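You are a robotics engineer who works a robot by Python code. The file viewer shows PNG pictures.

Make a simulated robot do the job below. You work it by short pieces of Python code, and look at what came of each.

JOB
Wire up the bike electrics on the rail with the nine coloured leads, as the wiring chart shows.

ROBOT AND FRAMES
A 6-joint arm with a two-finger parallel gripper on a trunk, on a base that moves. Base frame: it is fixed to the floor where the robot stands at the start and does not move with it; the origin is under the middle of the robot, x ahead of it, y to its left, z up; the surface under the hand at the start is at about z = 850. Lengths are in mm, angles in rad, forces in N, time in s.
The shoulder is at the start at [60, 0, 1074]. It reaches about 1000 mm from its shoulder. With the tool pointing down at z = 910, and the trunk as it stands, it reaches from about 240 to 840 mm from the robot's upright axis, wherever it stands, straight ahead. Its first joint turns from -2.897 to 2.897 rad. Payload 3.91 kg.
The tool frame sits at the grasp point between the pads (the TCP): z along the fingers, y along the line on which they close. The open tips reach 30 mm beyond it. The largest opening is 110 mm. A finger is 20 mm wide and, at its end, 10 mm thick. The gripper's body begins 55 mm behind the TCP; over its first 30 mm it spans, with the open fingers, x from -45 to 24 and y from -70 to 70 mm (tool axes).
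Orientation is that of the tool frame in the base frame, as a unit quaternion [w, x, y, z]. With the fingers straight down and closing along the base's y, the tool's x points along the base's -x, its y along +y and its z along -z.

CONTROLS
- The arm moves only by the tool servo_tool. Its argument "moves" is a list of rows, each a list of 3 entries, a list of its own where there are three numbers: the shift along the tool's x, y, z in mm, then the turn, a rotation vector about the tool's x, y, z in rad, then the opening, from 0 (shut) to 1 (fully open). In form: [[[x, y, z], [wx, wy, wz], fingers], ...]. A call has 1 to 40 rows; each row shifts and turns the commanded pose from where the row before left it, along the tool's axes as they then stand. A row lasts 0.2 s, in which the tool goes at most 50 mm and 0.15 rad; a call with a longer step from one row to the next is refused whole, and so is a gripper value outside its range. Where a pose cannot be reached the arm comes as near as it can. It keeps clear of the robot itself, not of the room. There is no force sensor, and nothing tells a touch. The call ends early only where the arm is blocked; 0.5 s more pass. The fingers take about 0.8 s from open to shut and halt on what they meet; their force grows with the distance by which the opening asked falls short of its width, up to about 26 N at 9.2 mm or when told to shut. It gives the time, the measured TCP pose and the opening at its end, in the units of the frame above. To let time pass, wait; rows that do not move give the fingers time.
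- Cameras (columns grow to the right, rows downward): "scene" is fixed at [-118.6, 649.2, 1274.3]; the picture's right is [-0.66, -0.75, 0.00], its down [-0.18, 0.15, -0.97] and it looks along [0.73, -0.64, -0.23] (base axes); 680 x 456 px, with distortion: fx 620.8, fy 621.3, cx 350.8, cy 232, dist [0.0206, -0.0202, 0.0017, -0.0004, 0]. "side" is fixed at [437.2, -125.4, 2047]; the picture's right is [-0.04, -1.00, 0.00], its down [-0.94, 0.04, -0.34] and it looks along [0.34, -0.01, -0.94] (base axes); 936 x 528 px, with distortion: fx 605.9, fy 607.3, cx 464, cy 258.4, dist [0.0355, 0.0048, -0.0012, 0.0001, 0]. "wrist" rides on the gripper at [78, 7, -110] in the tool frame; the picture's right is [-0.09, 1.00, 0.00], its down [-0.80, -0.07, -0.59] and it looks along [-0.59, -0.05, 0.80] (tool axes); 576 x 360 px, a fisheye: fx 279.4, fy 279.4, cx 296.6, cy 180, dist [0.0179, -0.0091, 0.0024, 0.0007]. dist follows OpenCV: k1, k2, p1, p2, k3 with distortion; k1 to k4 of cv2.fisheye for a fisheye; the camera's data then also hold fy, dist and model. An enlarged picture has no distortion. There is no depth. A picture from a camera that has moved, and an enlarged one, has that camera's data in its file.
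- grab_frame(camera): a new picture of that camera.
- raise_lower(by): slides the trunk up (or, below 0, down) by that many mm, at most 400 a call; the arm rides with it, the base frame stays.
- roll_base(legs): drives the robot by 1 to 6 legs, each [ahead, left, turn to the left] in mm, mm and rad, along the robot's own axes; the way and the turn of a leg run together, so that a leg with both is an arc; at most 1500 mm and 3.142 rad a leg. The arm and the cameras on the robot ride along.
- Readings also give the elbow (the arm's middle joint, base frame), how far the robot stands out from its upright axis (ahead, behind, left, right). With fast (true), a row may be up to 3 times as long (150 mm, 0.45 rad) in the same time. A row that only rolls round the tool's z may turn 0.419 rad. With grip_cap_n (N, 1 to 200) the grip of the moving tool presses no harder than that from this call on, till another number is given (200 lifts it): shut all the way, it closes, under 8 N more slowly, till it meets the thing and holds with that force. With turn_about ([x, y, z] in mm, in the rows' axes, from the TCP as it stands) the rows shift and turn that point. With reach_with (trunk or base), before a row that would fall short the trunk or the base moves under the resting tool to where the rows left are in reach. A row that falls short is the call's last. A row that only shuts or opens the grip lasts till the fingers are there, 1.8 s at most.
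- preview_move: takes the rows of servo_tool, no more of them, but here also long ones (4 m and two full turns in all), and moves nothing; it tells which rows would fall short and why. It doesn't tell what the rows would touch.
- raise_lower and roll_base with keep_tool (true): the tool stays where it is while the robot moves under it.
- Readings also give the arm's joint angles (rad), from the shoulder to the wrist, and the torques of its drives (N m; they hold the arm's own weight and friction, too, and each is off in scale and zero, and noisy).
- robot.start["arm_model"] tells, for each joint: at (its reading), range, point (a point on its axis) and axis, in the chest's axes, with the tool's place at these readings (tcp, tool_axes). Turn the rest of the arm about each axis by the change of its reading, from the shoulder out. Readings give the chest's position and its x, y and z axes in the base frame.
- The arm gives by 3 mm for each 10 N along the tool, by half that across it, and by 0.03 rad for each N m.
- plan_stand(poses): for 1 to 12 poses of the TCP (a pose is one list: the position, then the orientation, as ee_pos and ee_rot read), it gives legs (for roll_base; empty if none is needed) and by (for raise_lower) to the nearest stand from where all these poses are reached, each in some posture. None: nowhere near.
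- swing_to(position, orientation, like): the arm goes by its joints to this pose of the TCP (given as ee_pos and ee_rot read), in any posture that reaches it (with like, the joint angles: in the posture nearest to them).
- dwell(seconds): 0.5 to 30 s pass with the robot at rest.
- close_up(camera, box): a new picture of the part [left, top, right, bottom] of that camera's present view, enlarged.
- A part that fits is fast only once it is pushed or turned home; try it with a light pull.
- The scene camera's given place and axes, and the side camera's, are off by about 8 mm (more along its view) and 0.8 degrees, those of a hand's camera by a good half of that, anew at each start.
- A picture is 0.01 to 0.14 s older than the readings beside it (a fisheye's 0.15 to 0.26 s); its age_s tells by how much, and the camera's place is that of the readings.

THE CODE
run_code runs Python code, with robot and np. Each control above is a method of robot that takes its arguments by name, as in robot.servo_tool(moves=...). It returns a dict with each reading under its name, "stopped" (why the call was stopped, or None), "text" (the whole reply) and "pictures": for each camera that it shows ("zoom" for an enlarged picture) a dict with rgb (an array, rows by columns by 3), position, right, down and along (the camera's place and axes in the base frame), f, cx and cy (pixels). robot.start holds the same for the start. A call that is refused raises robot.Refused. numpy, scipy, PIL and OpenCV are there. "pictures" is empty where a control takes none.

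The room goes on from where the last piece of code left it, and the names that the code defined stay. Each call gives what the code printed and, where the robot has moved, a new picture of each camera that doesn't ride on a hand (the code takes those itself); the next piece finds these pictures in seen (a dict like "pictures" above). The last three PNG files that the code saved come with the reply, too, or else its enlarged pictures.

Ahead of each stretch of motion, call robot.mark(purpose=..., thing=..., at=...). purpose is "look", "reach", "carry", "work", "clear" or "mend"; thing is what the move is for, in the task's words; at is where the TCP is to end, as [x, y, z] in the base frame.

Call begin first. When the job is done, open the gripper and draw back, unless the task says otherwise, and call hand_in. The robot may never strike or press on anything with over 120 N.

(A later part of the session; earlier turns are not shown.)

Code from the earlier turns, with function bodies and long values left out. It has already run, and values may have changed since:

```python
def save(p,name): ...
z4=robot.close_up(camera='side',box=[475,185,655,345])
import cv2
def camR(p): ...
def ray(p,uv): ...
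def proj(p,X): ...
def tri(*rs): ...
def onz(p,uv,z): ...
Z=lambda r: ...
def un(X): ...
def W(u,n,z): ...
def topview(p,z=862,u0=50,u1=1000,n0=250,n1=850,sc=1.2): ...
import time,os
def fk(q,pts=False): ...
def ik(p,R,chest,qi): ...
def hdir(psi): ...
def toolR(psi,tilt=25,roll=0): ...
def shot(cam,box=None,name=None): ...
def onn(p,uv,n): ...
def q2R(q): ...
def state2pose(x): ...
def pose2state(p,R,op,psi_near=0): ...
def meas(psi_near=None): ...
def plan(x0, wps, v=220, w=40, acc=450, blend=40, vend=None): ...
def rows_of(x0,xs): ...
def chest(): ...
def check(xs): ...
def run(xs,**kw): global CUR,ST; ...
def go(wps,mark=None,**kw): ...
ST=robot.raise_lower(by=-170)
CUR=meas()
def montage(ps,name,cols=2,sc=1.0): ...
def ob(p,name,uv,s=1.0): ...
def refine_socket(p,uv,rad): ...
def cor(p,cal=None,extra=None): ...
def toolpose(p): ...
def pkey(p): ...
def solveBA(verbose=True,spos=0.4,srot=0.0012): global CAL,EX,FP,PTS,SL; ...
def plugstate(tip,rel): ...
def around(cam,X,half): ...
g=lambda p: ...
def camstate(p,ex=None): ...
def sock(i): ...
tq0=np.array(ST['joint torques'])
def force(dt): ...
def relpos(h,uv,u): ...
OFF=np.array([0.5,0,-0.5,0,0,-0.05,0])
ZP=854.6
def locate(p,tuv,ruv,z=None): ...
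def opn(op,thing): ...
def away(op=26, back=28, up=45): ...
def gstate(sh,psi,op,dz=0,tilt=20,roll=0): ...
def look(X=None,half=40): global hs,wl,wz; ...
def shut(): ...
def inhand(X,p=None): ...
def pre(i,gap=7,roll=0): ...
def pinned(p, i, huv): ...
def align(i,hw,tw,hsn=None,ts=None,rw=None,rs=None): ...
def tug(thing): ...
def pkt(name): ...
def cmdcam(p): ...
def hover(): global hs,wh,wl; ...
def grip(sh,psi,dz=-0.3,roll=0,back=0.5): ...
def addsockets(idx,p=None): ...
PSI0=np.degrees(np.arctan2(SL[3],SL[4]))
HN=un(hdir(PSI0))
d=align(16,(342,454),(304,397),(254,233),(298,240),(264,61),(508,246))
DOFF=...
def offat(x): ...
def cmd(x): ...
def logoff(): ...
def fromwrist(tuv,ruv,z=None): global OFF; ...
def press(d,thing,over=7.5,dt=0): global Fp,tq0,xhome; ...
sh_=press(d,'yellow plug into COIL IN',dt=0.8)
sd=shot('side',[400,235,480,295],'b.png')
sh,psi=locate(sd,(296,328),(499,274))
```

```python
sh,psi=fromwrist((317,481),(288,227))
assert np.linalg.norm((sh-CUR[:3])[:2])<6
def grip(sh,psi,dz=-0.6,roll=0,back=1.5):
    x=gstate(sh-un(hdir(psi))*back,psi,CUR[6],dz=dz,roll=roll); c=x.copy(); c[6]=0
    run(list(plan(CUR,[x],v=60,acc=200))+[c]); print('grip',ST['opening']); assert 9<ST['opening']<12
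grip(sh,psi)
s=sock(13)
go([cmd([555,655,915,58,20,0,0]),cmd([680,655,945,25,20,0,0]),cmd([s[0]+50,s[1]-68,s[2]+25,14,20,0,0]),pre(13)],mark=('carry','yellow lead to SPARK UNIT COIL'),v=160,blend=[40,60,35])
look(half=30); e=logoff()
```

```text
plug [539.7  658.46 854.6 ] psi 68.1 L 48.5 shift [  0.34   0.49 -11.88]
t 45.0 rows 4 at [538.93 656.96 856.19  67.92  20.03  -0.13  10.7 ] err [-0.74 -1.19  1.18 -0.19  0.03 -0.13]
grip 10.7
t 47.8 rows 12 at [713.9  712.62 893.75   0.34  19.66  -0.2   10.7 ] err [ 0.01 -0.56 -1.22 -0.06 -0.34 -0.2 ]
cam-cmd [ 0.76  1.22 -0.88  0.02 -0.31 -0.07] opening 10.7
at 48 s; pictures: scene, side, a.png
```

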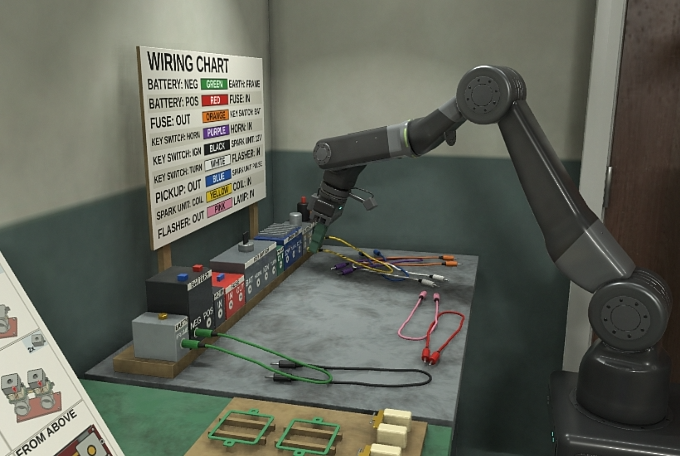

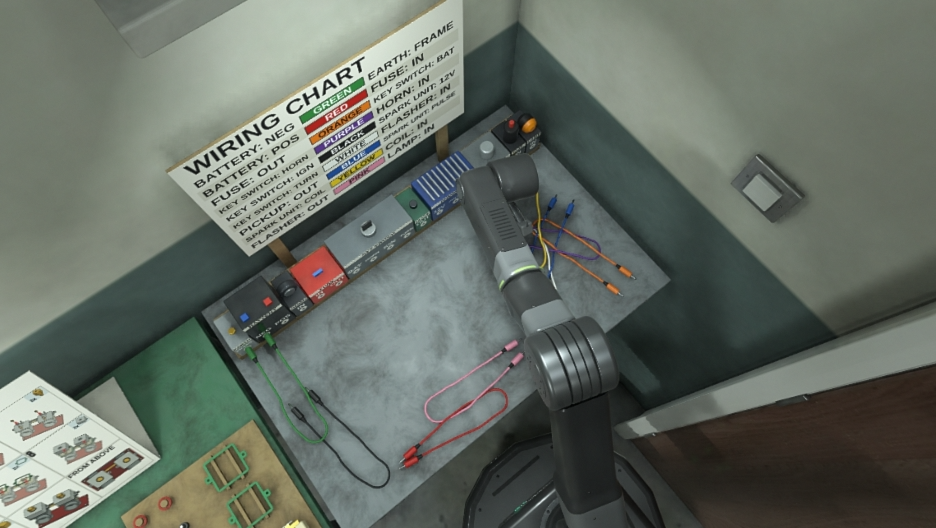

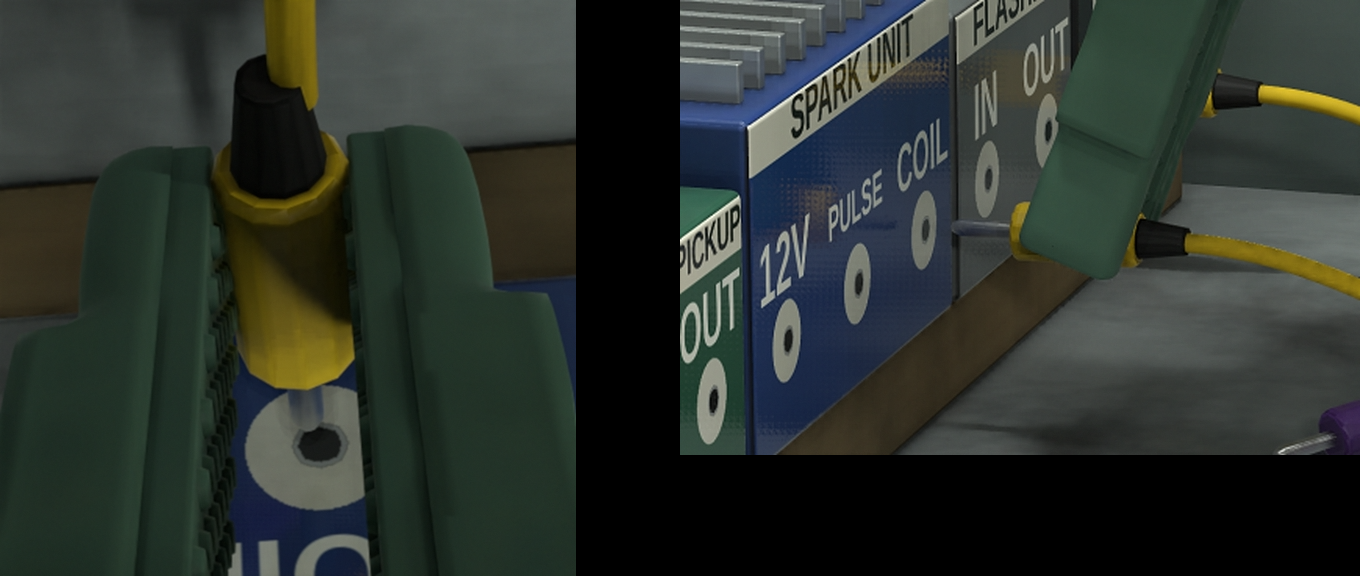

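```python
old=wz; look(half=30); print(wz['age_s'],wz['position'],old['position']); montage([old,wz],'a.png')
```

```text
cam-cmd [ 0.76  1.22 -0.88  0.02 -0.31 -0.07] opening 10.7
0.237 [ 884.3 -241.   997.5] [ 884.3 -241.   997.5]
at 48 s; pictures: a.png
```

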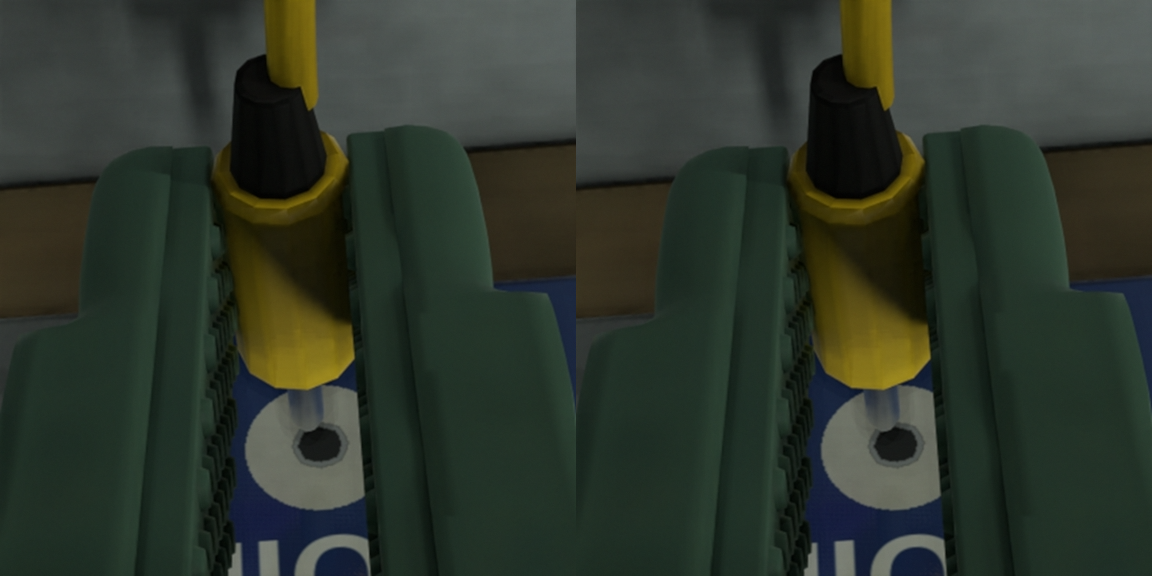

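```python
def go(wps,mark=None,hold=0,**kw):
    xs=plan(CUR,wps,**kw)
    if mark: robot.mark(purpose=mark[0],thing=mark[1],at=[float(a) for a in state2pose(mark[2] if len(mark)>2 else xs[-1])[0]])
    return run(list(xs)+[xs[-1]]*hold)
def look(X=None,half=30):
    global wl,wz,hs
    wl=shot('wrist'); wz=shot('wrist',[256,110,346,200]); hs=around('scene',W(*(CUR[:3] if X is None else X)),half)
    montage([wz,hs['rgb'][:,:576]],'a.png'); print('cam-cmd',(camstate(wl)-CUR)[:6],'opening',ST['opening'])
ST=robot.dwell(seconds=0.5); look()
```

```text
cam-cmd [ 0.73  1.1  -0.91  0.07 -0.32 -0.11] opening 10.7
at 48 s; pictures: scene, side, a.png
```

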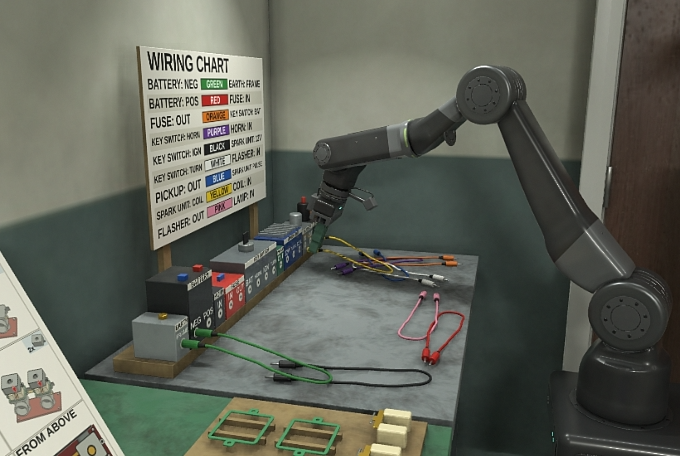

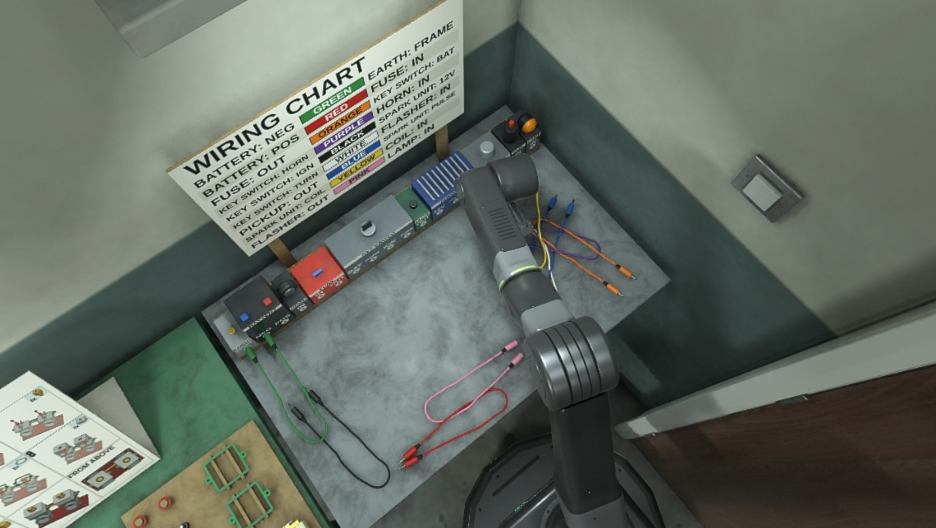

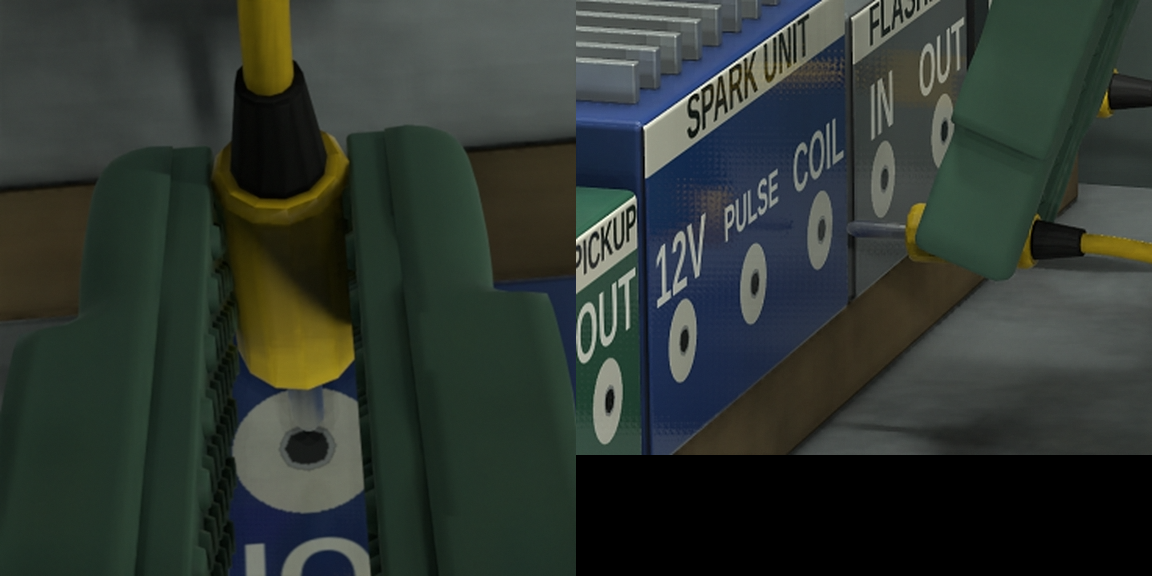

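```python
d=align(13,(308,447),(306,416),(246,230),(279,229),(266,77),(506,243))
assert abs(d[0])<2.5 and abs(d[2])<2.5
sh_=press(d,'yellow plug into SPARK UNIT COIL')
if sh_<2.5: tug('the yellow plug')
look()
k=shot('scene',[315,225,425,298],'b.png'); k2=shot('wrist',[170,0,400,130],'c.png')
```

```text
cam shifts [ 1.23 -0.36 -0.5 ] [-0.01  0.28  0.31] res 0.07 hole-tip [ 0.16  7.1  -0.82] tip in hand [12.85 -0.14  0.48]
len 48.1 yaw 0.1 pitch -0.4
t 50.0 rows 7 at [715.16 732.8  894.36   0.36  19.7   -0.31  10.7 ] err [ 1.26 -6.99  0.21 -0.04 -1.3  -0.31]
push [ 0.92 19.37 -1.51] short of home 0.28521712715257763
t 50.9 rows 3 at [715.19 732.92 894.46   0.22  20.19   0.07  10.7 ] err [ 1.22  1.64  0.31 -0.18  0.19  0.07]
pull [-1.25 -1.98  0.57] short of home 0.1642132227093498
cam-cmd [ 1.04  0.78 -0.96 -0.15  0.07  0.16] opening 10.7
at 51 s; pictures: scene, side, a.png, b.png, c.png
```

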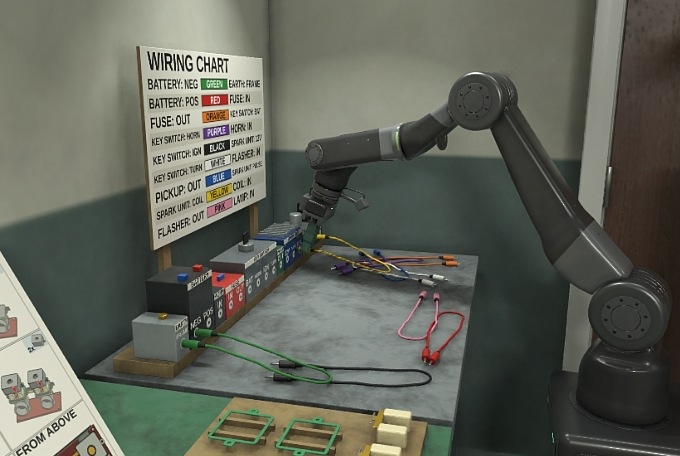

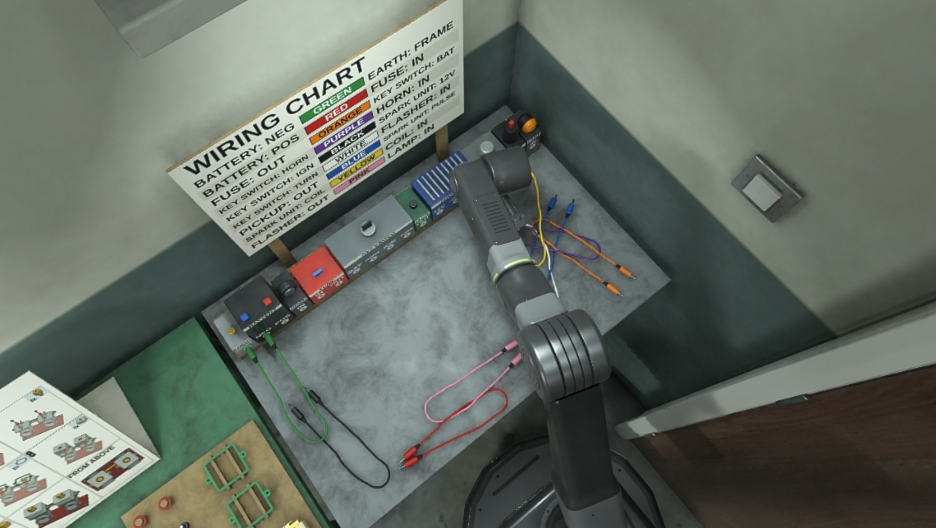

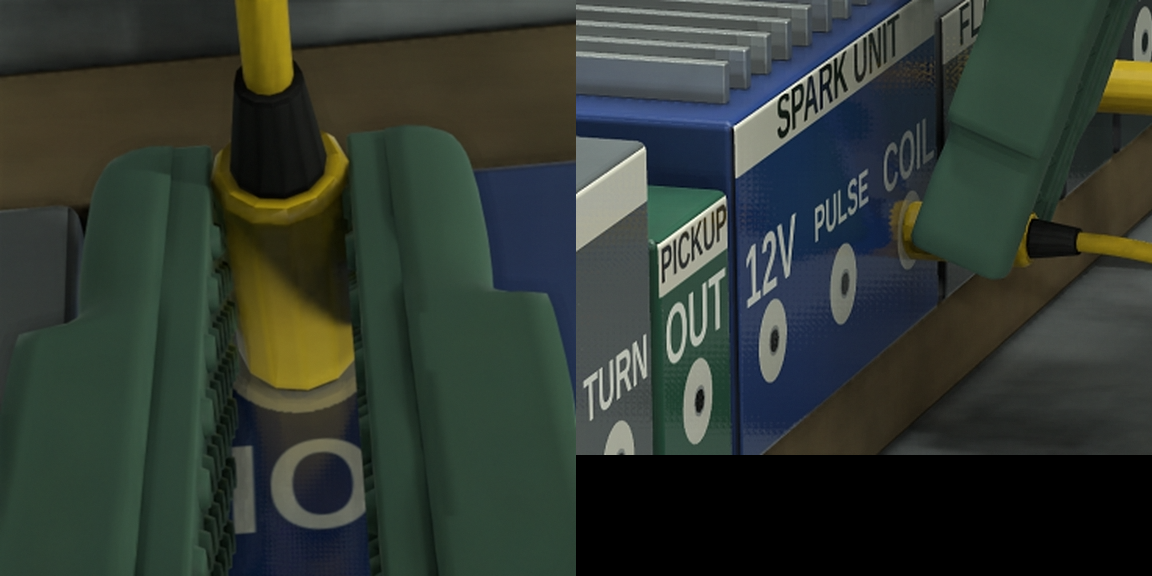

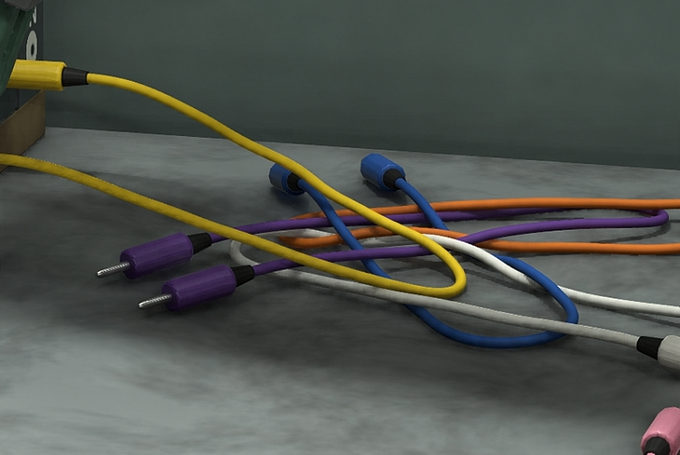

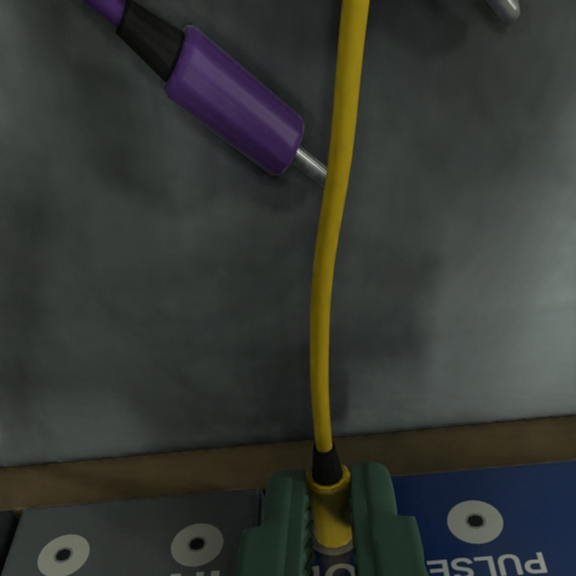

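```python
def curve3d(pa,la,pb,lb):
    lb=np.array(lb,float); t=np.linspace(0,len(lb)-1,200); LB=np.c_[np.interp(t,range(len(lb)),lb[:,0]),np.interp(t,range(len(lb)),lb[:,1])]
    rb=[ray(pb,b) for b in LB]
    for a in la:
        ra=ray(pa,a); res=[tri(ra,r) for r in rb]; j=int(np.argmin([r[1][0] for r in res])); print(un(res[j][0]),'%.1f'%res[j][1][0],end=' | ')
    print()
ys=[(0,160),(50,168),(100,188),(150,207),(200,226),(250,241),(300,258),(350,274),(400,289),(450,293)]
curve3d(cor(k2),[(335,200),(345,100),(355,0)],cor(k),ys)
sh,psi=locate(Z(z4),(206,193),(282,194)); print(un(onz(cor(k),(139,306),ZP)),un(onz(cor(k),(254,272),ZP)))
shA,psiA=locate(Z(z4),(224,133),(300,135))
print(un(onz(cor(k),(455,290),856)))
```

```text
[708.84 645.89 883.52] 0.1 | [706.17 632.78 880.52] 0.2 | [704.05 621.4  877.81] 0.1 | 
plug [683.55 622.71 854.6 ] psi 51.5 L 48.8
[671.26 630.78 854.6 ] [722.75 600.69 854.6 ]
plug [718.71 648.21 854.6 ] psi 50.7 L 49.3
[715.54 523.75 856.  ]
at 51 s; pictures: none, as the robot has not moved
```

```python
def hover(X=None,half=45):
    global wl,wh,hs
    wl=shot('wrist'); c=proj(cor(wl),W(*(CUR[:3]-[0,0,12] if X is None else X))-hdir(CUR[3])*12)
    wh=shot('wrist',[c[0]-60,max(c[1]-60,0),c[0]+60,max(c[1]-60,0)+120]); hs=around('scene',W(*CUR[:3]),half)
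    montage([wh,hs['rgb'][:,100:580]],'a.png'); print('cam-cmd',(camstate(wl)-CUR)[:6],'opening',ST['opening'])
h=un(hdir(psi)); hv=sh+h*34
opn(24,'yellow plug in SPARK UNIT COIL')
a=away(24,back=18,up=42); a[0]-=4
b=gstate(hv+h*8,psi,24,dz=68); b[3]=40
go([a,b,gstate(hv,psi,24,dz=8)],mark=('reach','purple lead, first plug',gstate(sh,psi,24)),v=200,w=42,blend=[30,40],hold=1)
hover(sh)
```

```text
t 51.8 rows 1 at [714.32 730.33 892.76   0.26  19.95  -0.36  24.7 ] err [ 0.36 -0.95 -1.39 -0.14 -0.05 -0.36]
t 54.1 rows 11 at [656.49 643.77 863.1   51.43  20.29  -0.16  24.7 ] err [ 1.28 -0.08 -0.57 -0.1   0.29 -0.16]
cam-cmd [ 1.11  1.41 -1.11 -0.18  0.37 -0.12] opening 24.7
at 54 s; pictures: scene, side, a.png
```

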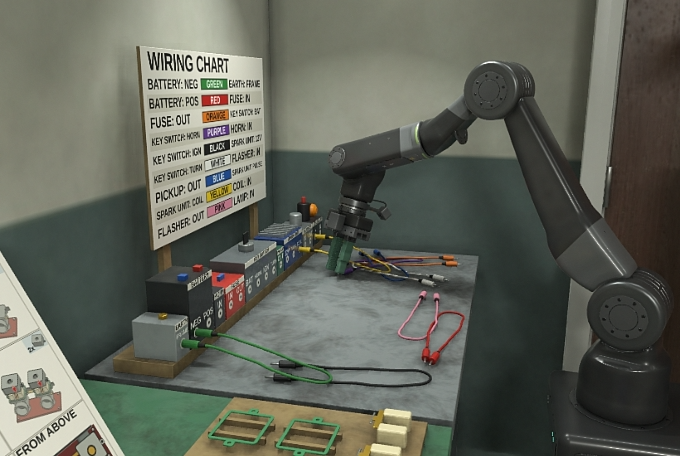

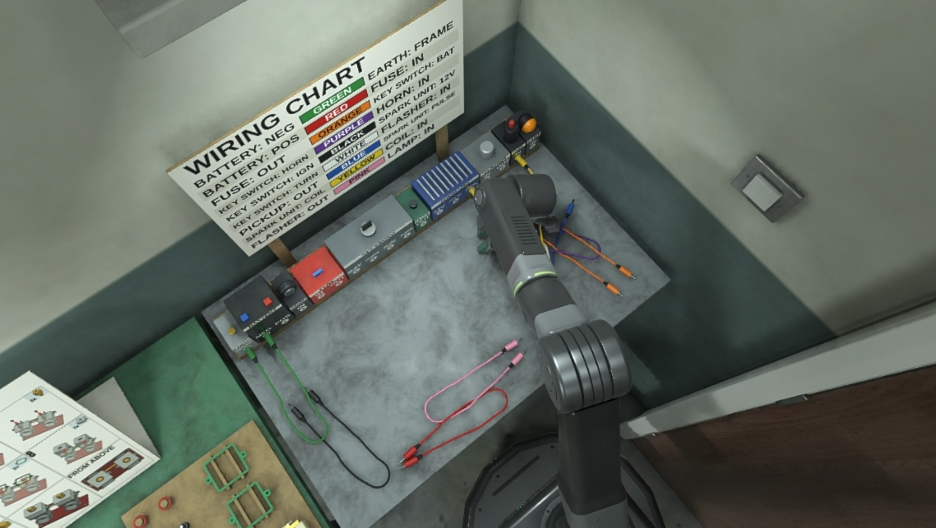

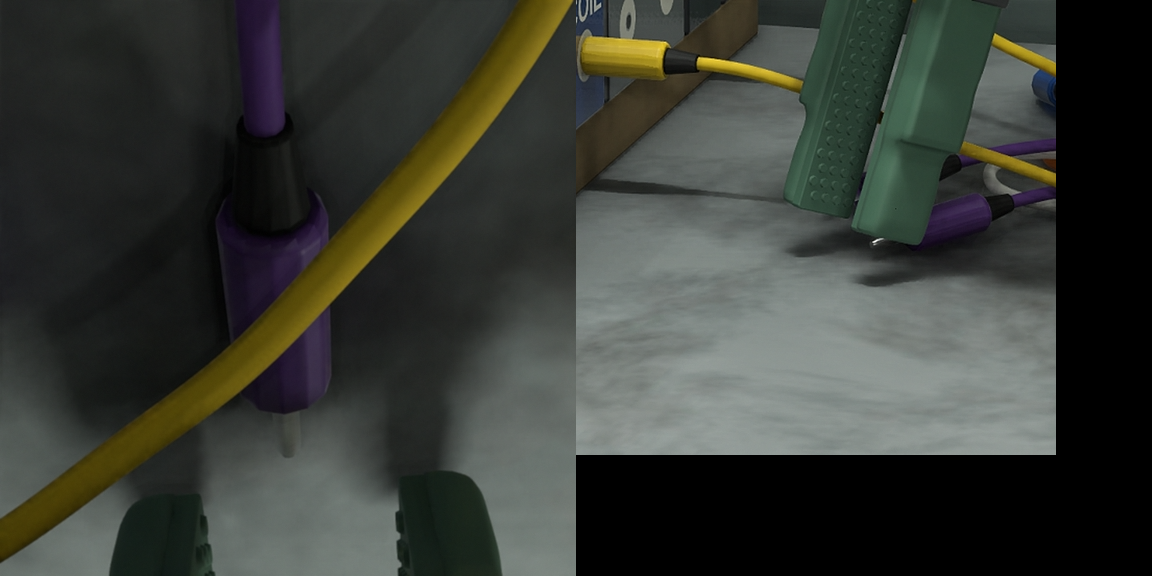

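```python
sh,psi=fromwrist((289,447),(264,126))
grip(sh,psi); wg=shot('wrist',[236,60,356,180],'a.png')
go([cmd([630,640,864,68,20,0,0]),cmd([520,610,880,80,20,0,0])],mark=('carry','purple lead out of the weave',pre(3)),v=110,blend=[50],hold=1)
wl=shot('wrist',None,'a.png'); k=shot('scene',[290,220,470,320],'b.png'); k2=shot('side',[440,160,660,345],'c.png')
```

```text
plug [685.18 622.44 854.6 ] psi 49.8 L 43.5 shift [ 28.46 -21.89  -7.99]
t 56.1 rows 6 at [685.96 619.56 856.4   49.94  20.29  -0.1   10.6 ] err [ 1.06 -1.12  1.2   0.1   0.29 -0.1 ]
grip 10.6
t 58.6 rows 11 at [518.36 609.2  882.21  79.94  20.07  -0.17  10.6 ] err [-0.31 -0.67  1.24 -0.06  0.07 -0.17]
at 59 s; pictures: scene, side, a.png, b.png, c.png
```

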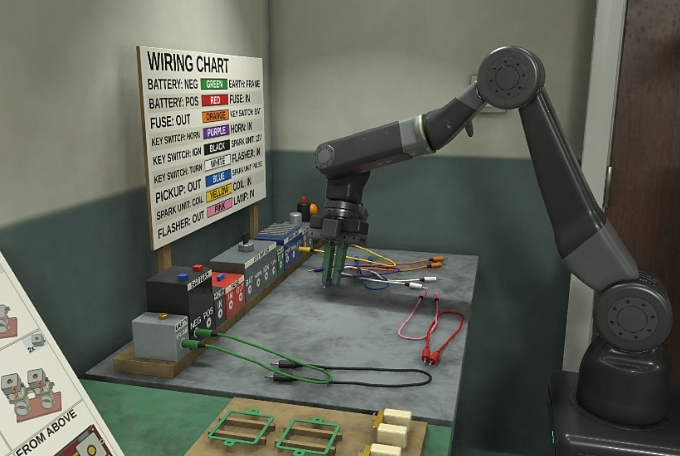

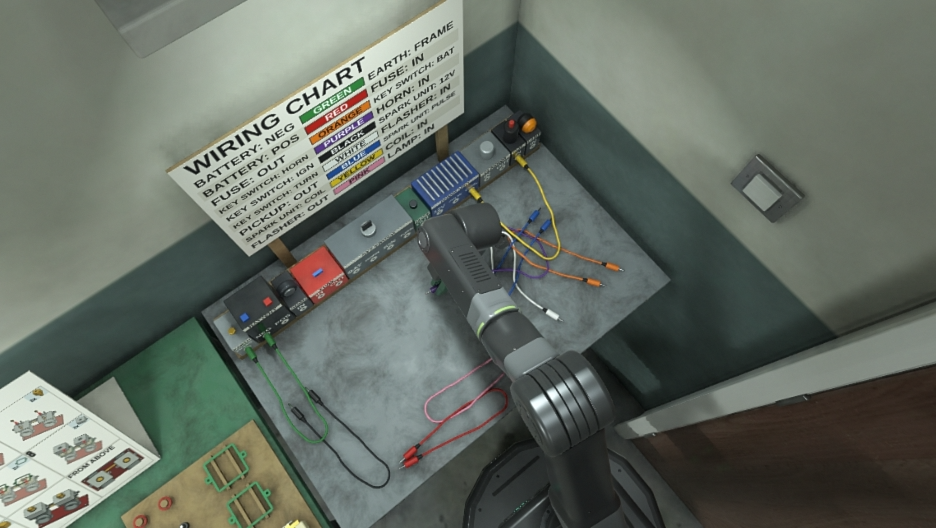

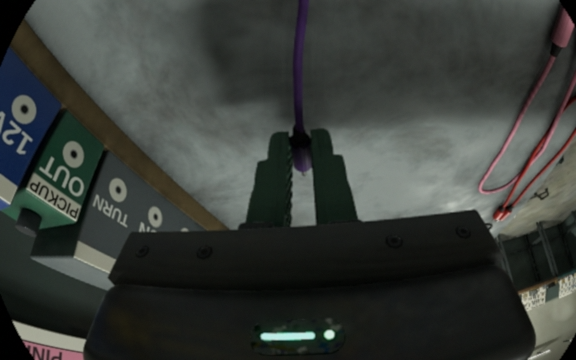

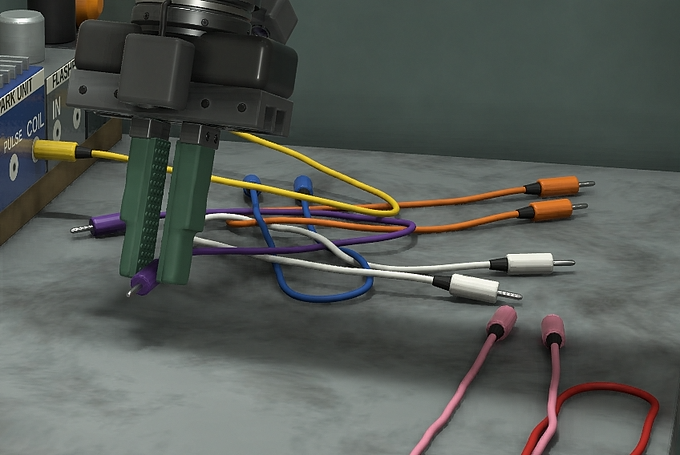

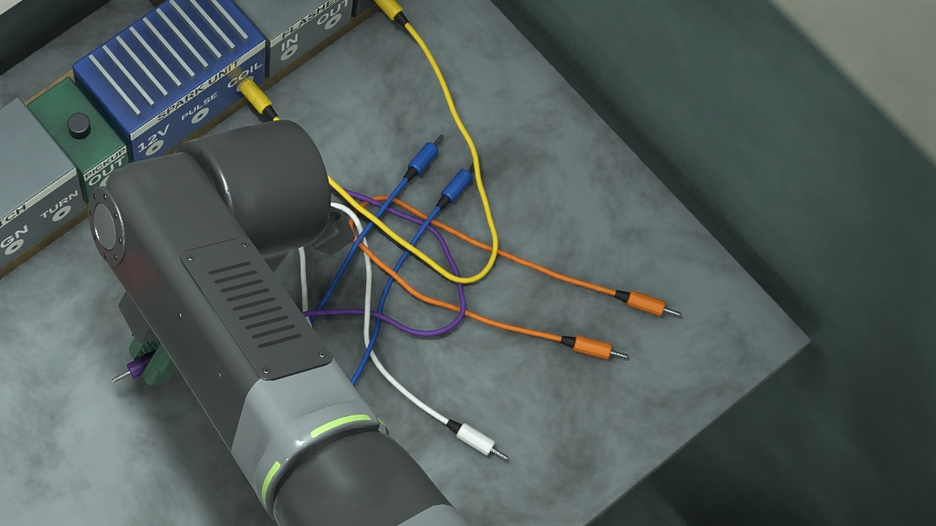

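```python
go([cmd([370,580,945,88,20,0,0])],v=110,hold=1)
k=shot('scene',[280,215,460,335],'b.png'); k2=shot('side',[400,160,650,345],'c.png')
```

```text
t 61.0 rows 10 at [367.5  580.77 945.7   87.78  20.04  -0.24  10.6 ] err [-1.48  0.73 -0.12 -0.22  0.04 -0.24]
at 61 s; pictures: scene, side, b.png, c.png
```

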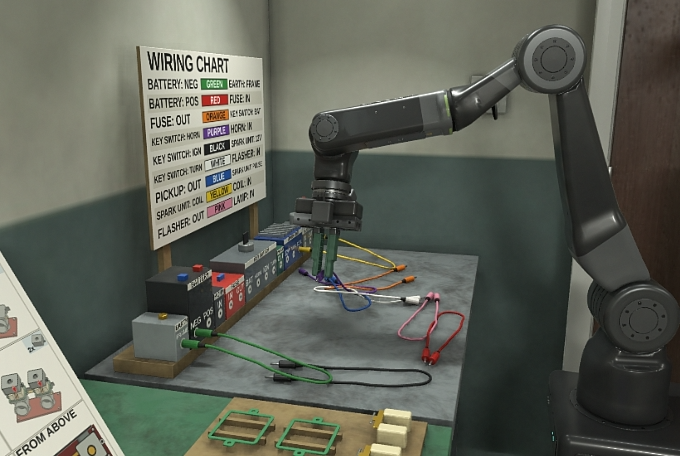

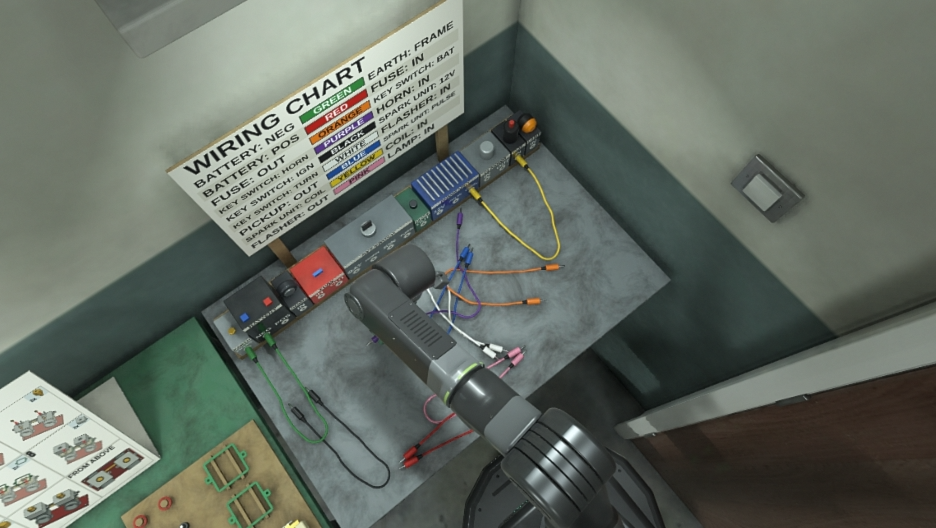

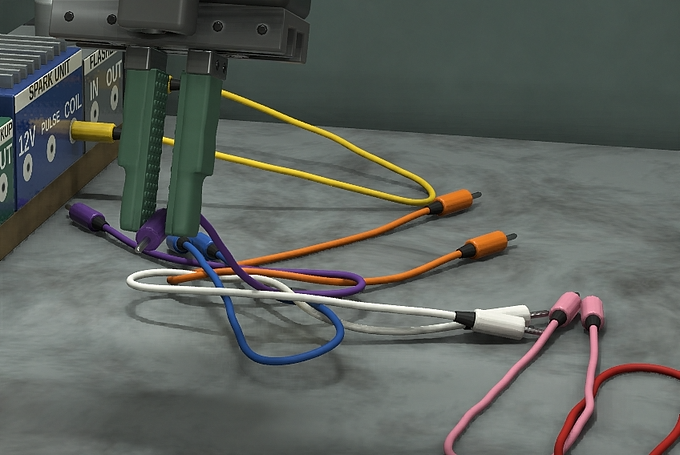

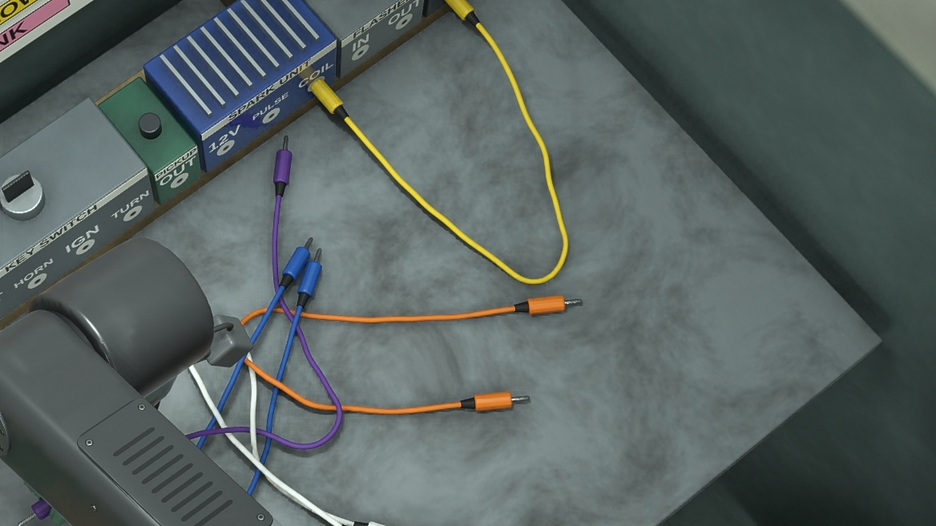

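```python
k=shot('scene',[295,258,395,322],'a.png'); k2=shot('side',[415,235,520,365],'b.png'); print(k2['f'])
print(proj(cor(k2),[W(500,500,856),W(600,500,856),W(600,600,856),W(500,600,856)]))
```

```text
2457.5
[[427.64 430.73]
 [586.54 310.43]
 [464.46 160.35]
 [307.07 275.48]]
at 61 s; pictures: a.png, b.png
```

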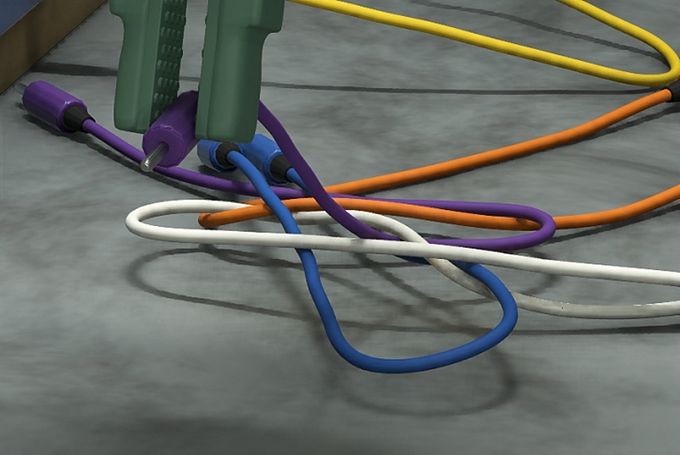

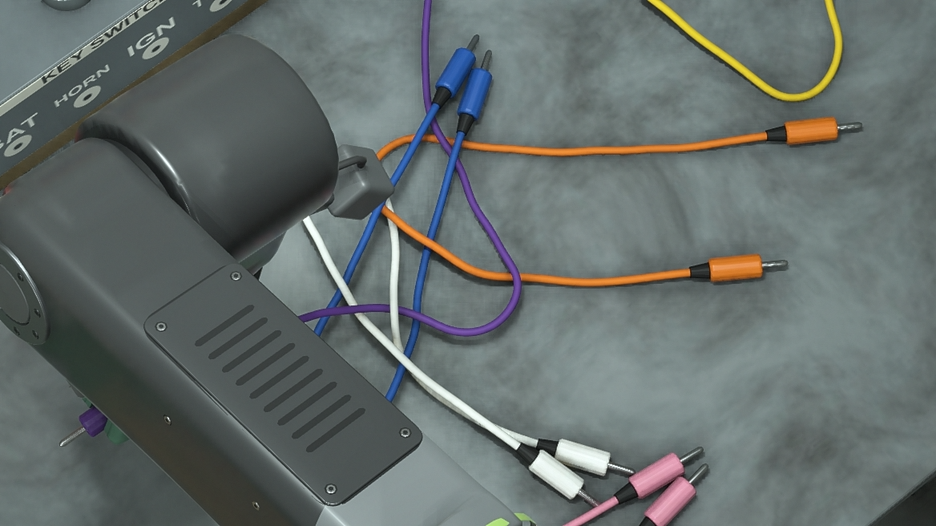

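```python
go([cmd([385,578,1010,88,32,0,0]),cmd([420,570,1085,88,45,0,0])],v=100,hold=1)
k=shot('scene',[250,150,470,335],'a.png'); k2=shot('side',[400,190,600,385],'b.png')
```

```text
t 63.5 rows 10 at [ 420.01  569.65 1085.32   87.83   45.04   -0.29   10.6 ] err [ 1.12 -0.34 -0.61 -0.17  0.04 -0.29]
at 64 s; pictures: scene, side, a.png, b.png
```

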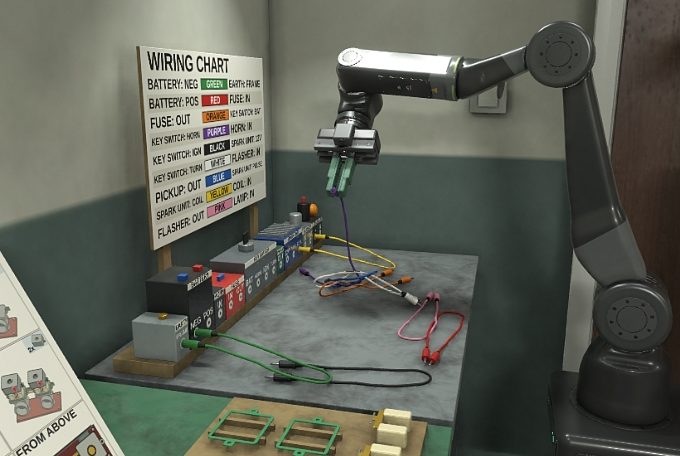

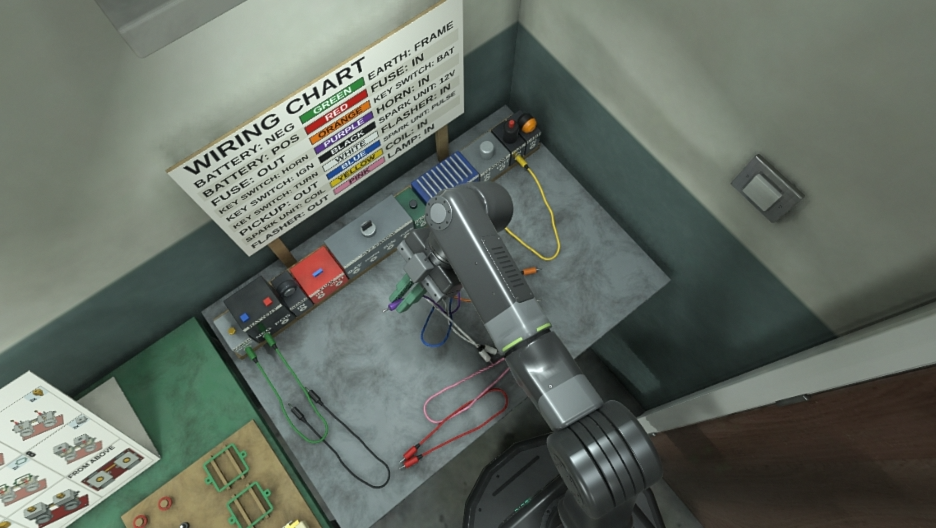

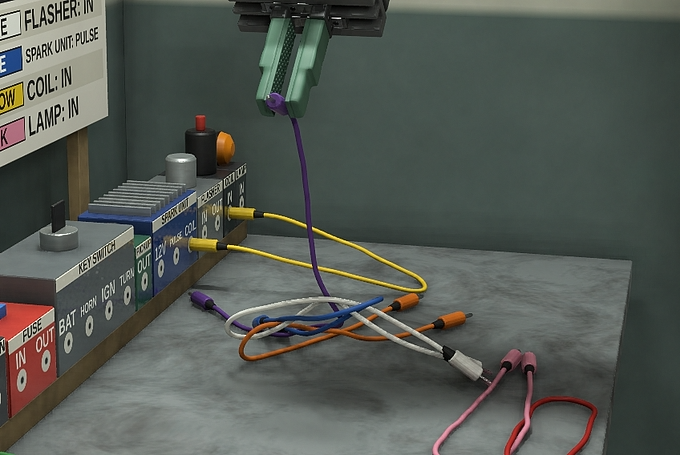

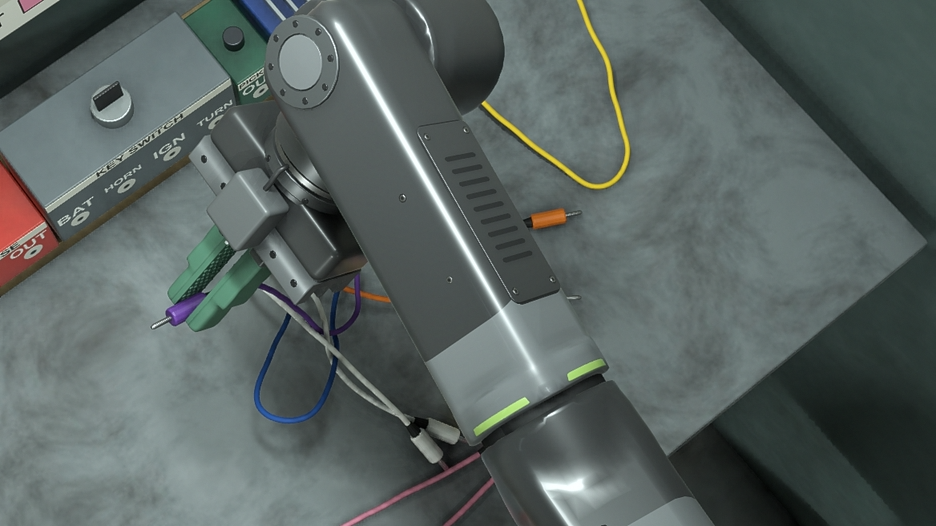

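```python
go([cmd([432,566,1165,88,50,0,0])],v=70,hold=1)
k=shot('scene',[260,170,460,335],'a.png')
```

```text
t 65.5 rows 8 at [ 431.51  564.96 1166.32   88.     50.19   -0.16   10.6 ] err [ 0.64 -1.01  0.37 -0.    0.19 -0.16]
at 65 s; pictures: scene, side, a.png
```

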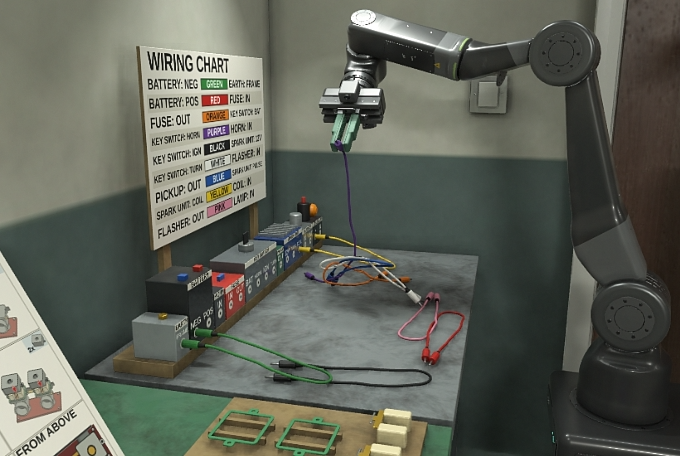

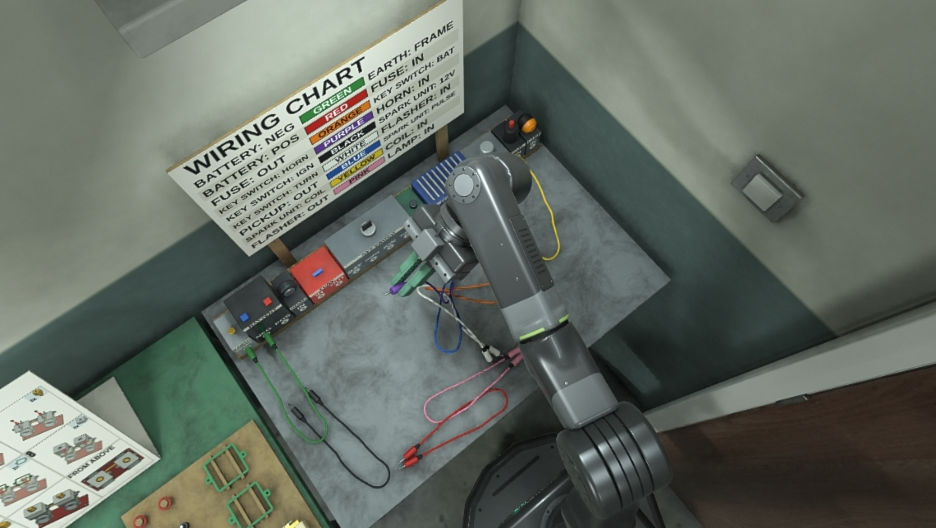

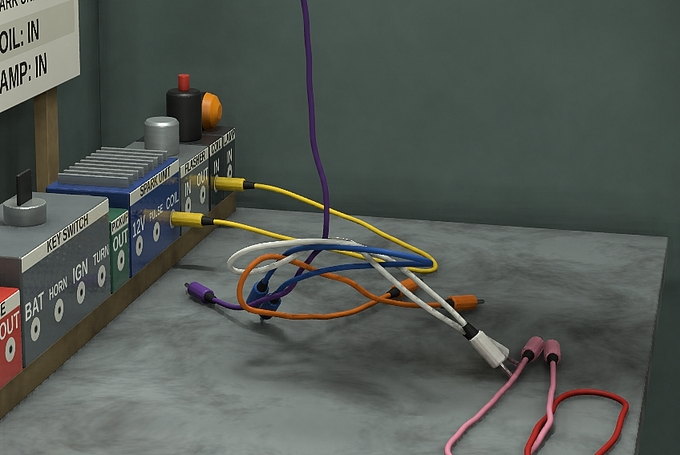

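```python
go([cmd([440,564,1245,88,60,0,0])],v=70,hold=1)
k=shot('scene',[260,170,460,335],'a.png')
```

```text
t 67.2 rows 8 at [ 439.33  563.83 1246.16   88.05   60.12   -0.21   10.6 ] err [ 0.47 -0.13  0.19  0.05  0.12 -0.21]
at 67 s; pictures: scene, side, a.png
```

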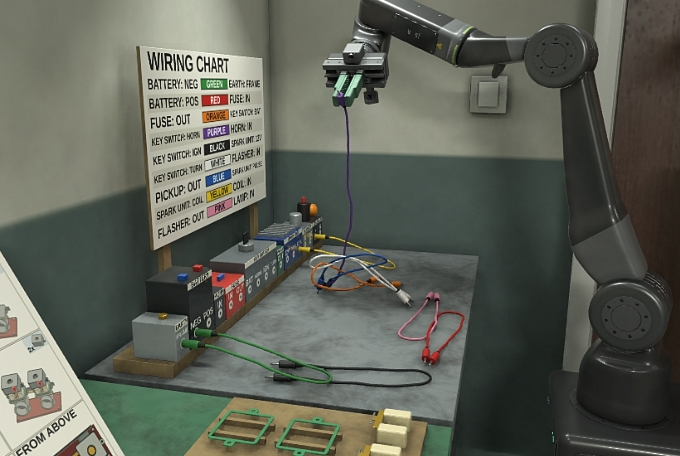

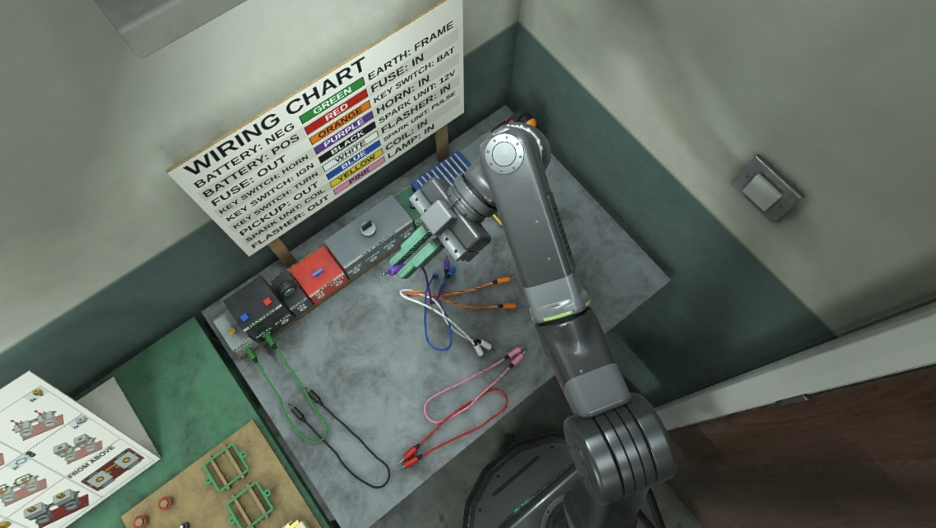

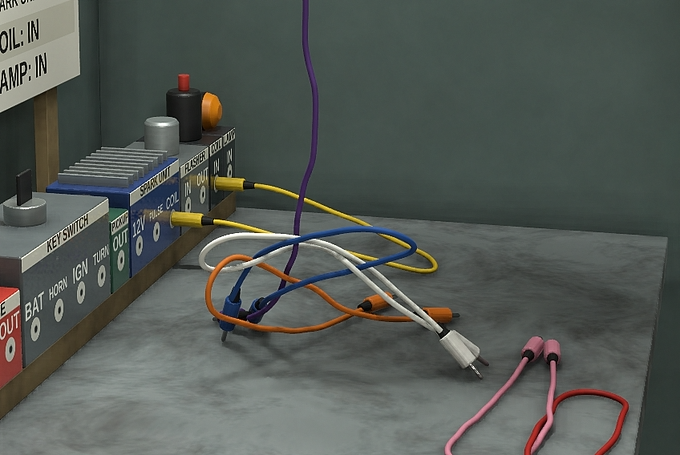

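```python
go([cmd([446,562,1330,88,70,0,0])],v=70,hold=1)
k=shot('scene',[250,150,470,335],'a.png'); print(ST['joint angles'])
```

```text
LIMIT [ 441.38  563.12 1281.63   88.     64.19    0.      0.  ] [ 0.33  0.47  0.    0.62  1.27  2.01 -1.23] 2.781628635719202e-15
Traceback (most recent call last):
  File "code54", line 2, in <module>
    go([cmd([446,562,1330,88,70,0,0])],v=70,hold=1)
    ~~^^^^^^^^^^^^^^^^^^^^^^^^^^^^^^^^^^^^^^^^^^^^^
  File "code44", line 5, in go
    return run(list(xs)+[xs[-1]]*hold)
  File "code16", line 49, in run
    xs=np.array(xs,float); assert check(xs)
                                  ~~~~~^^^^
AssertionError
at 67 s; pictures: none, as the robot has not moved
```

```python
go([cmd([462,566,1335,52,62,0,0])],v=70,w=28,hold=1)
k=shot('scene',[250,150,470,335],'a.png'); print(ST['joint angles'])
```

```text
t 70.0 rows 9 at [ 461.65  565.57 1336.15   51.95   62.1     0.19   10.6 ] err [ 0.82 -0.37  0.15 -0.05  0.1   0.19]
[0.323, 0.199, 0.0, 0.819, 0.981, 1.56, -0.932]
at 70 s; pictures: scene, side, a.png
```

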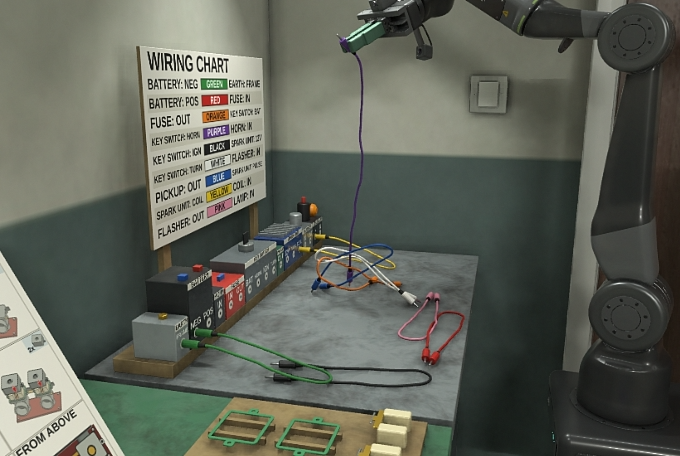

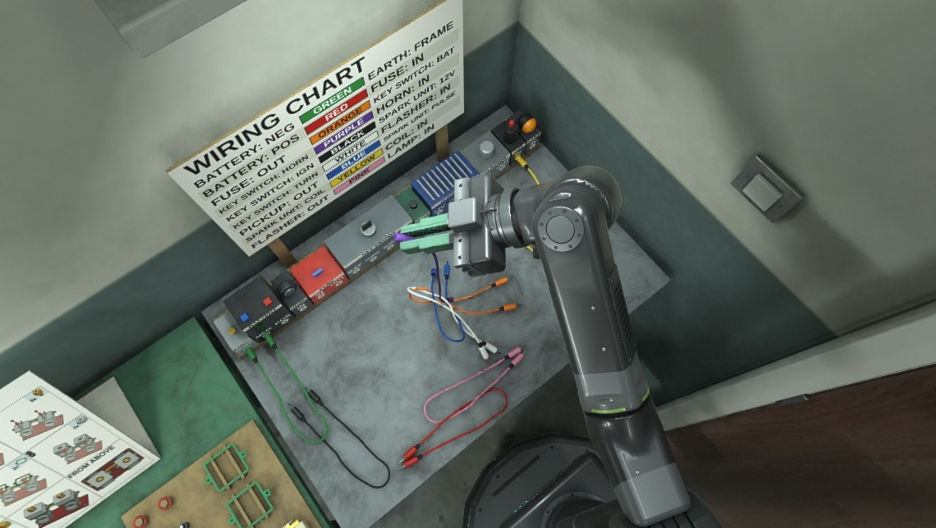

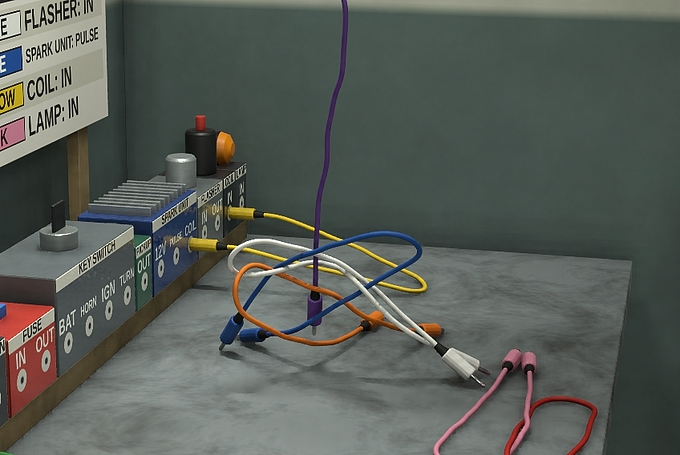

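```python
k=shot('scene',[303,228,425,312],'a.png'); k2=shot('side',[395,245,530,368],'b.png')
```

```text
at 70 s; pictures: a.png, b.png
```

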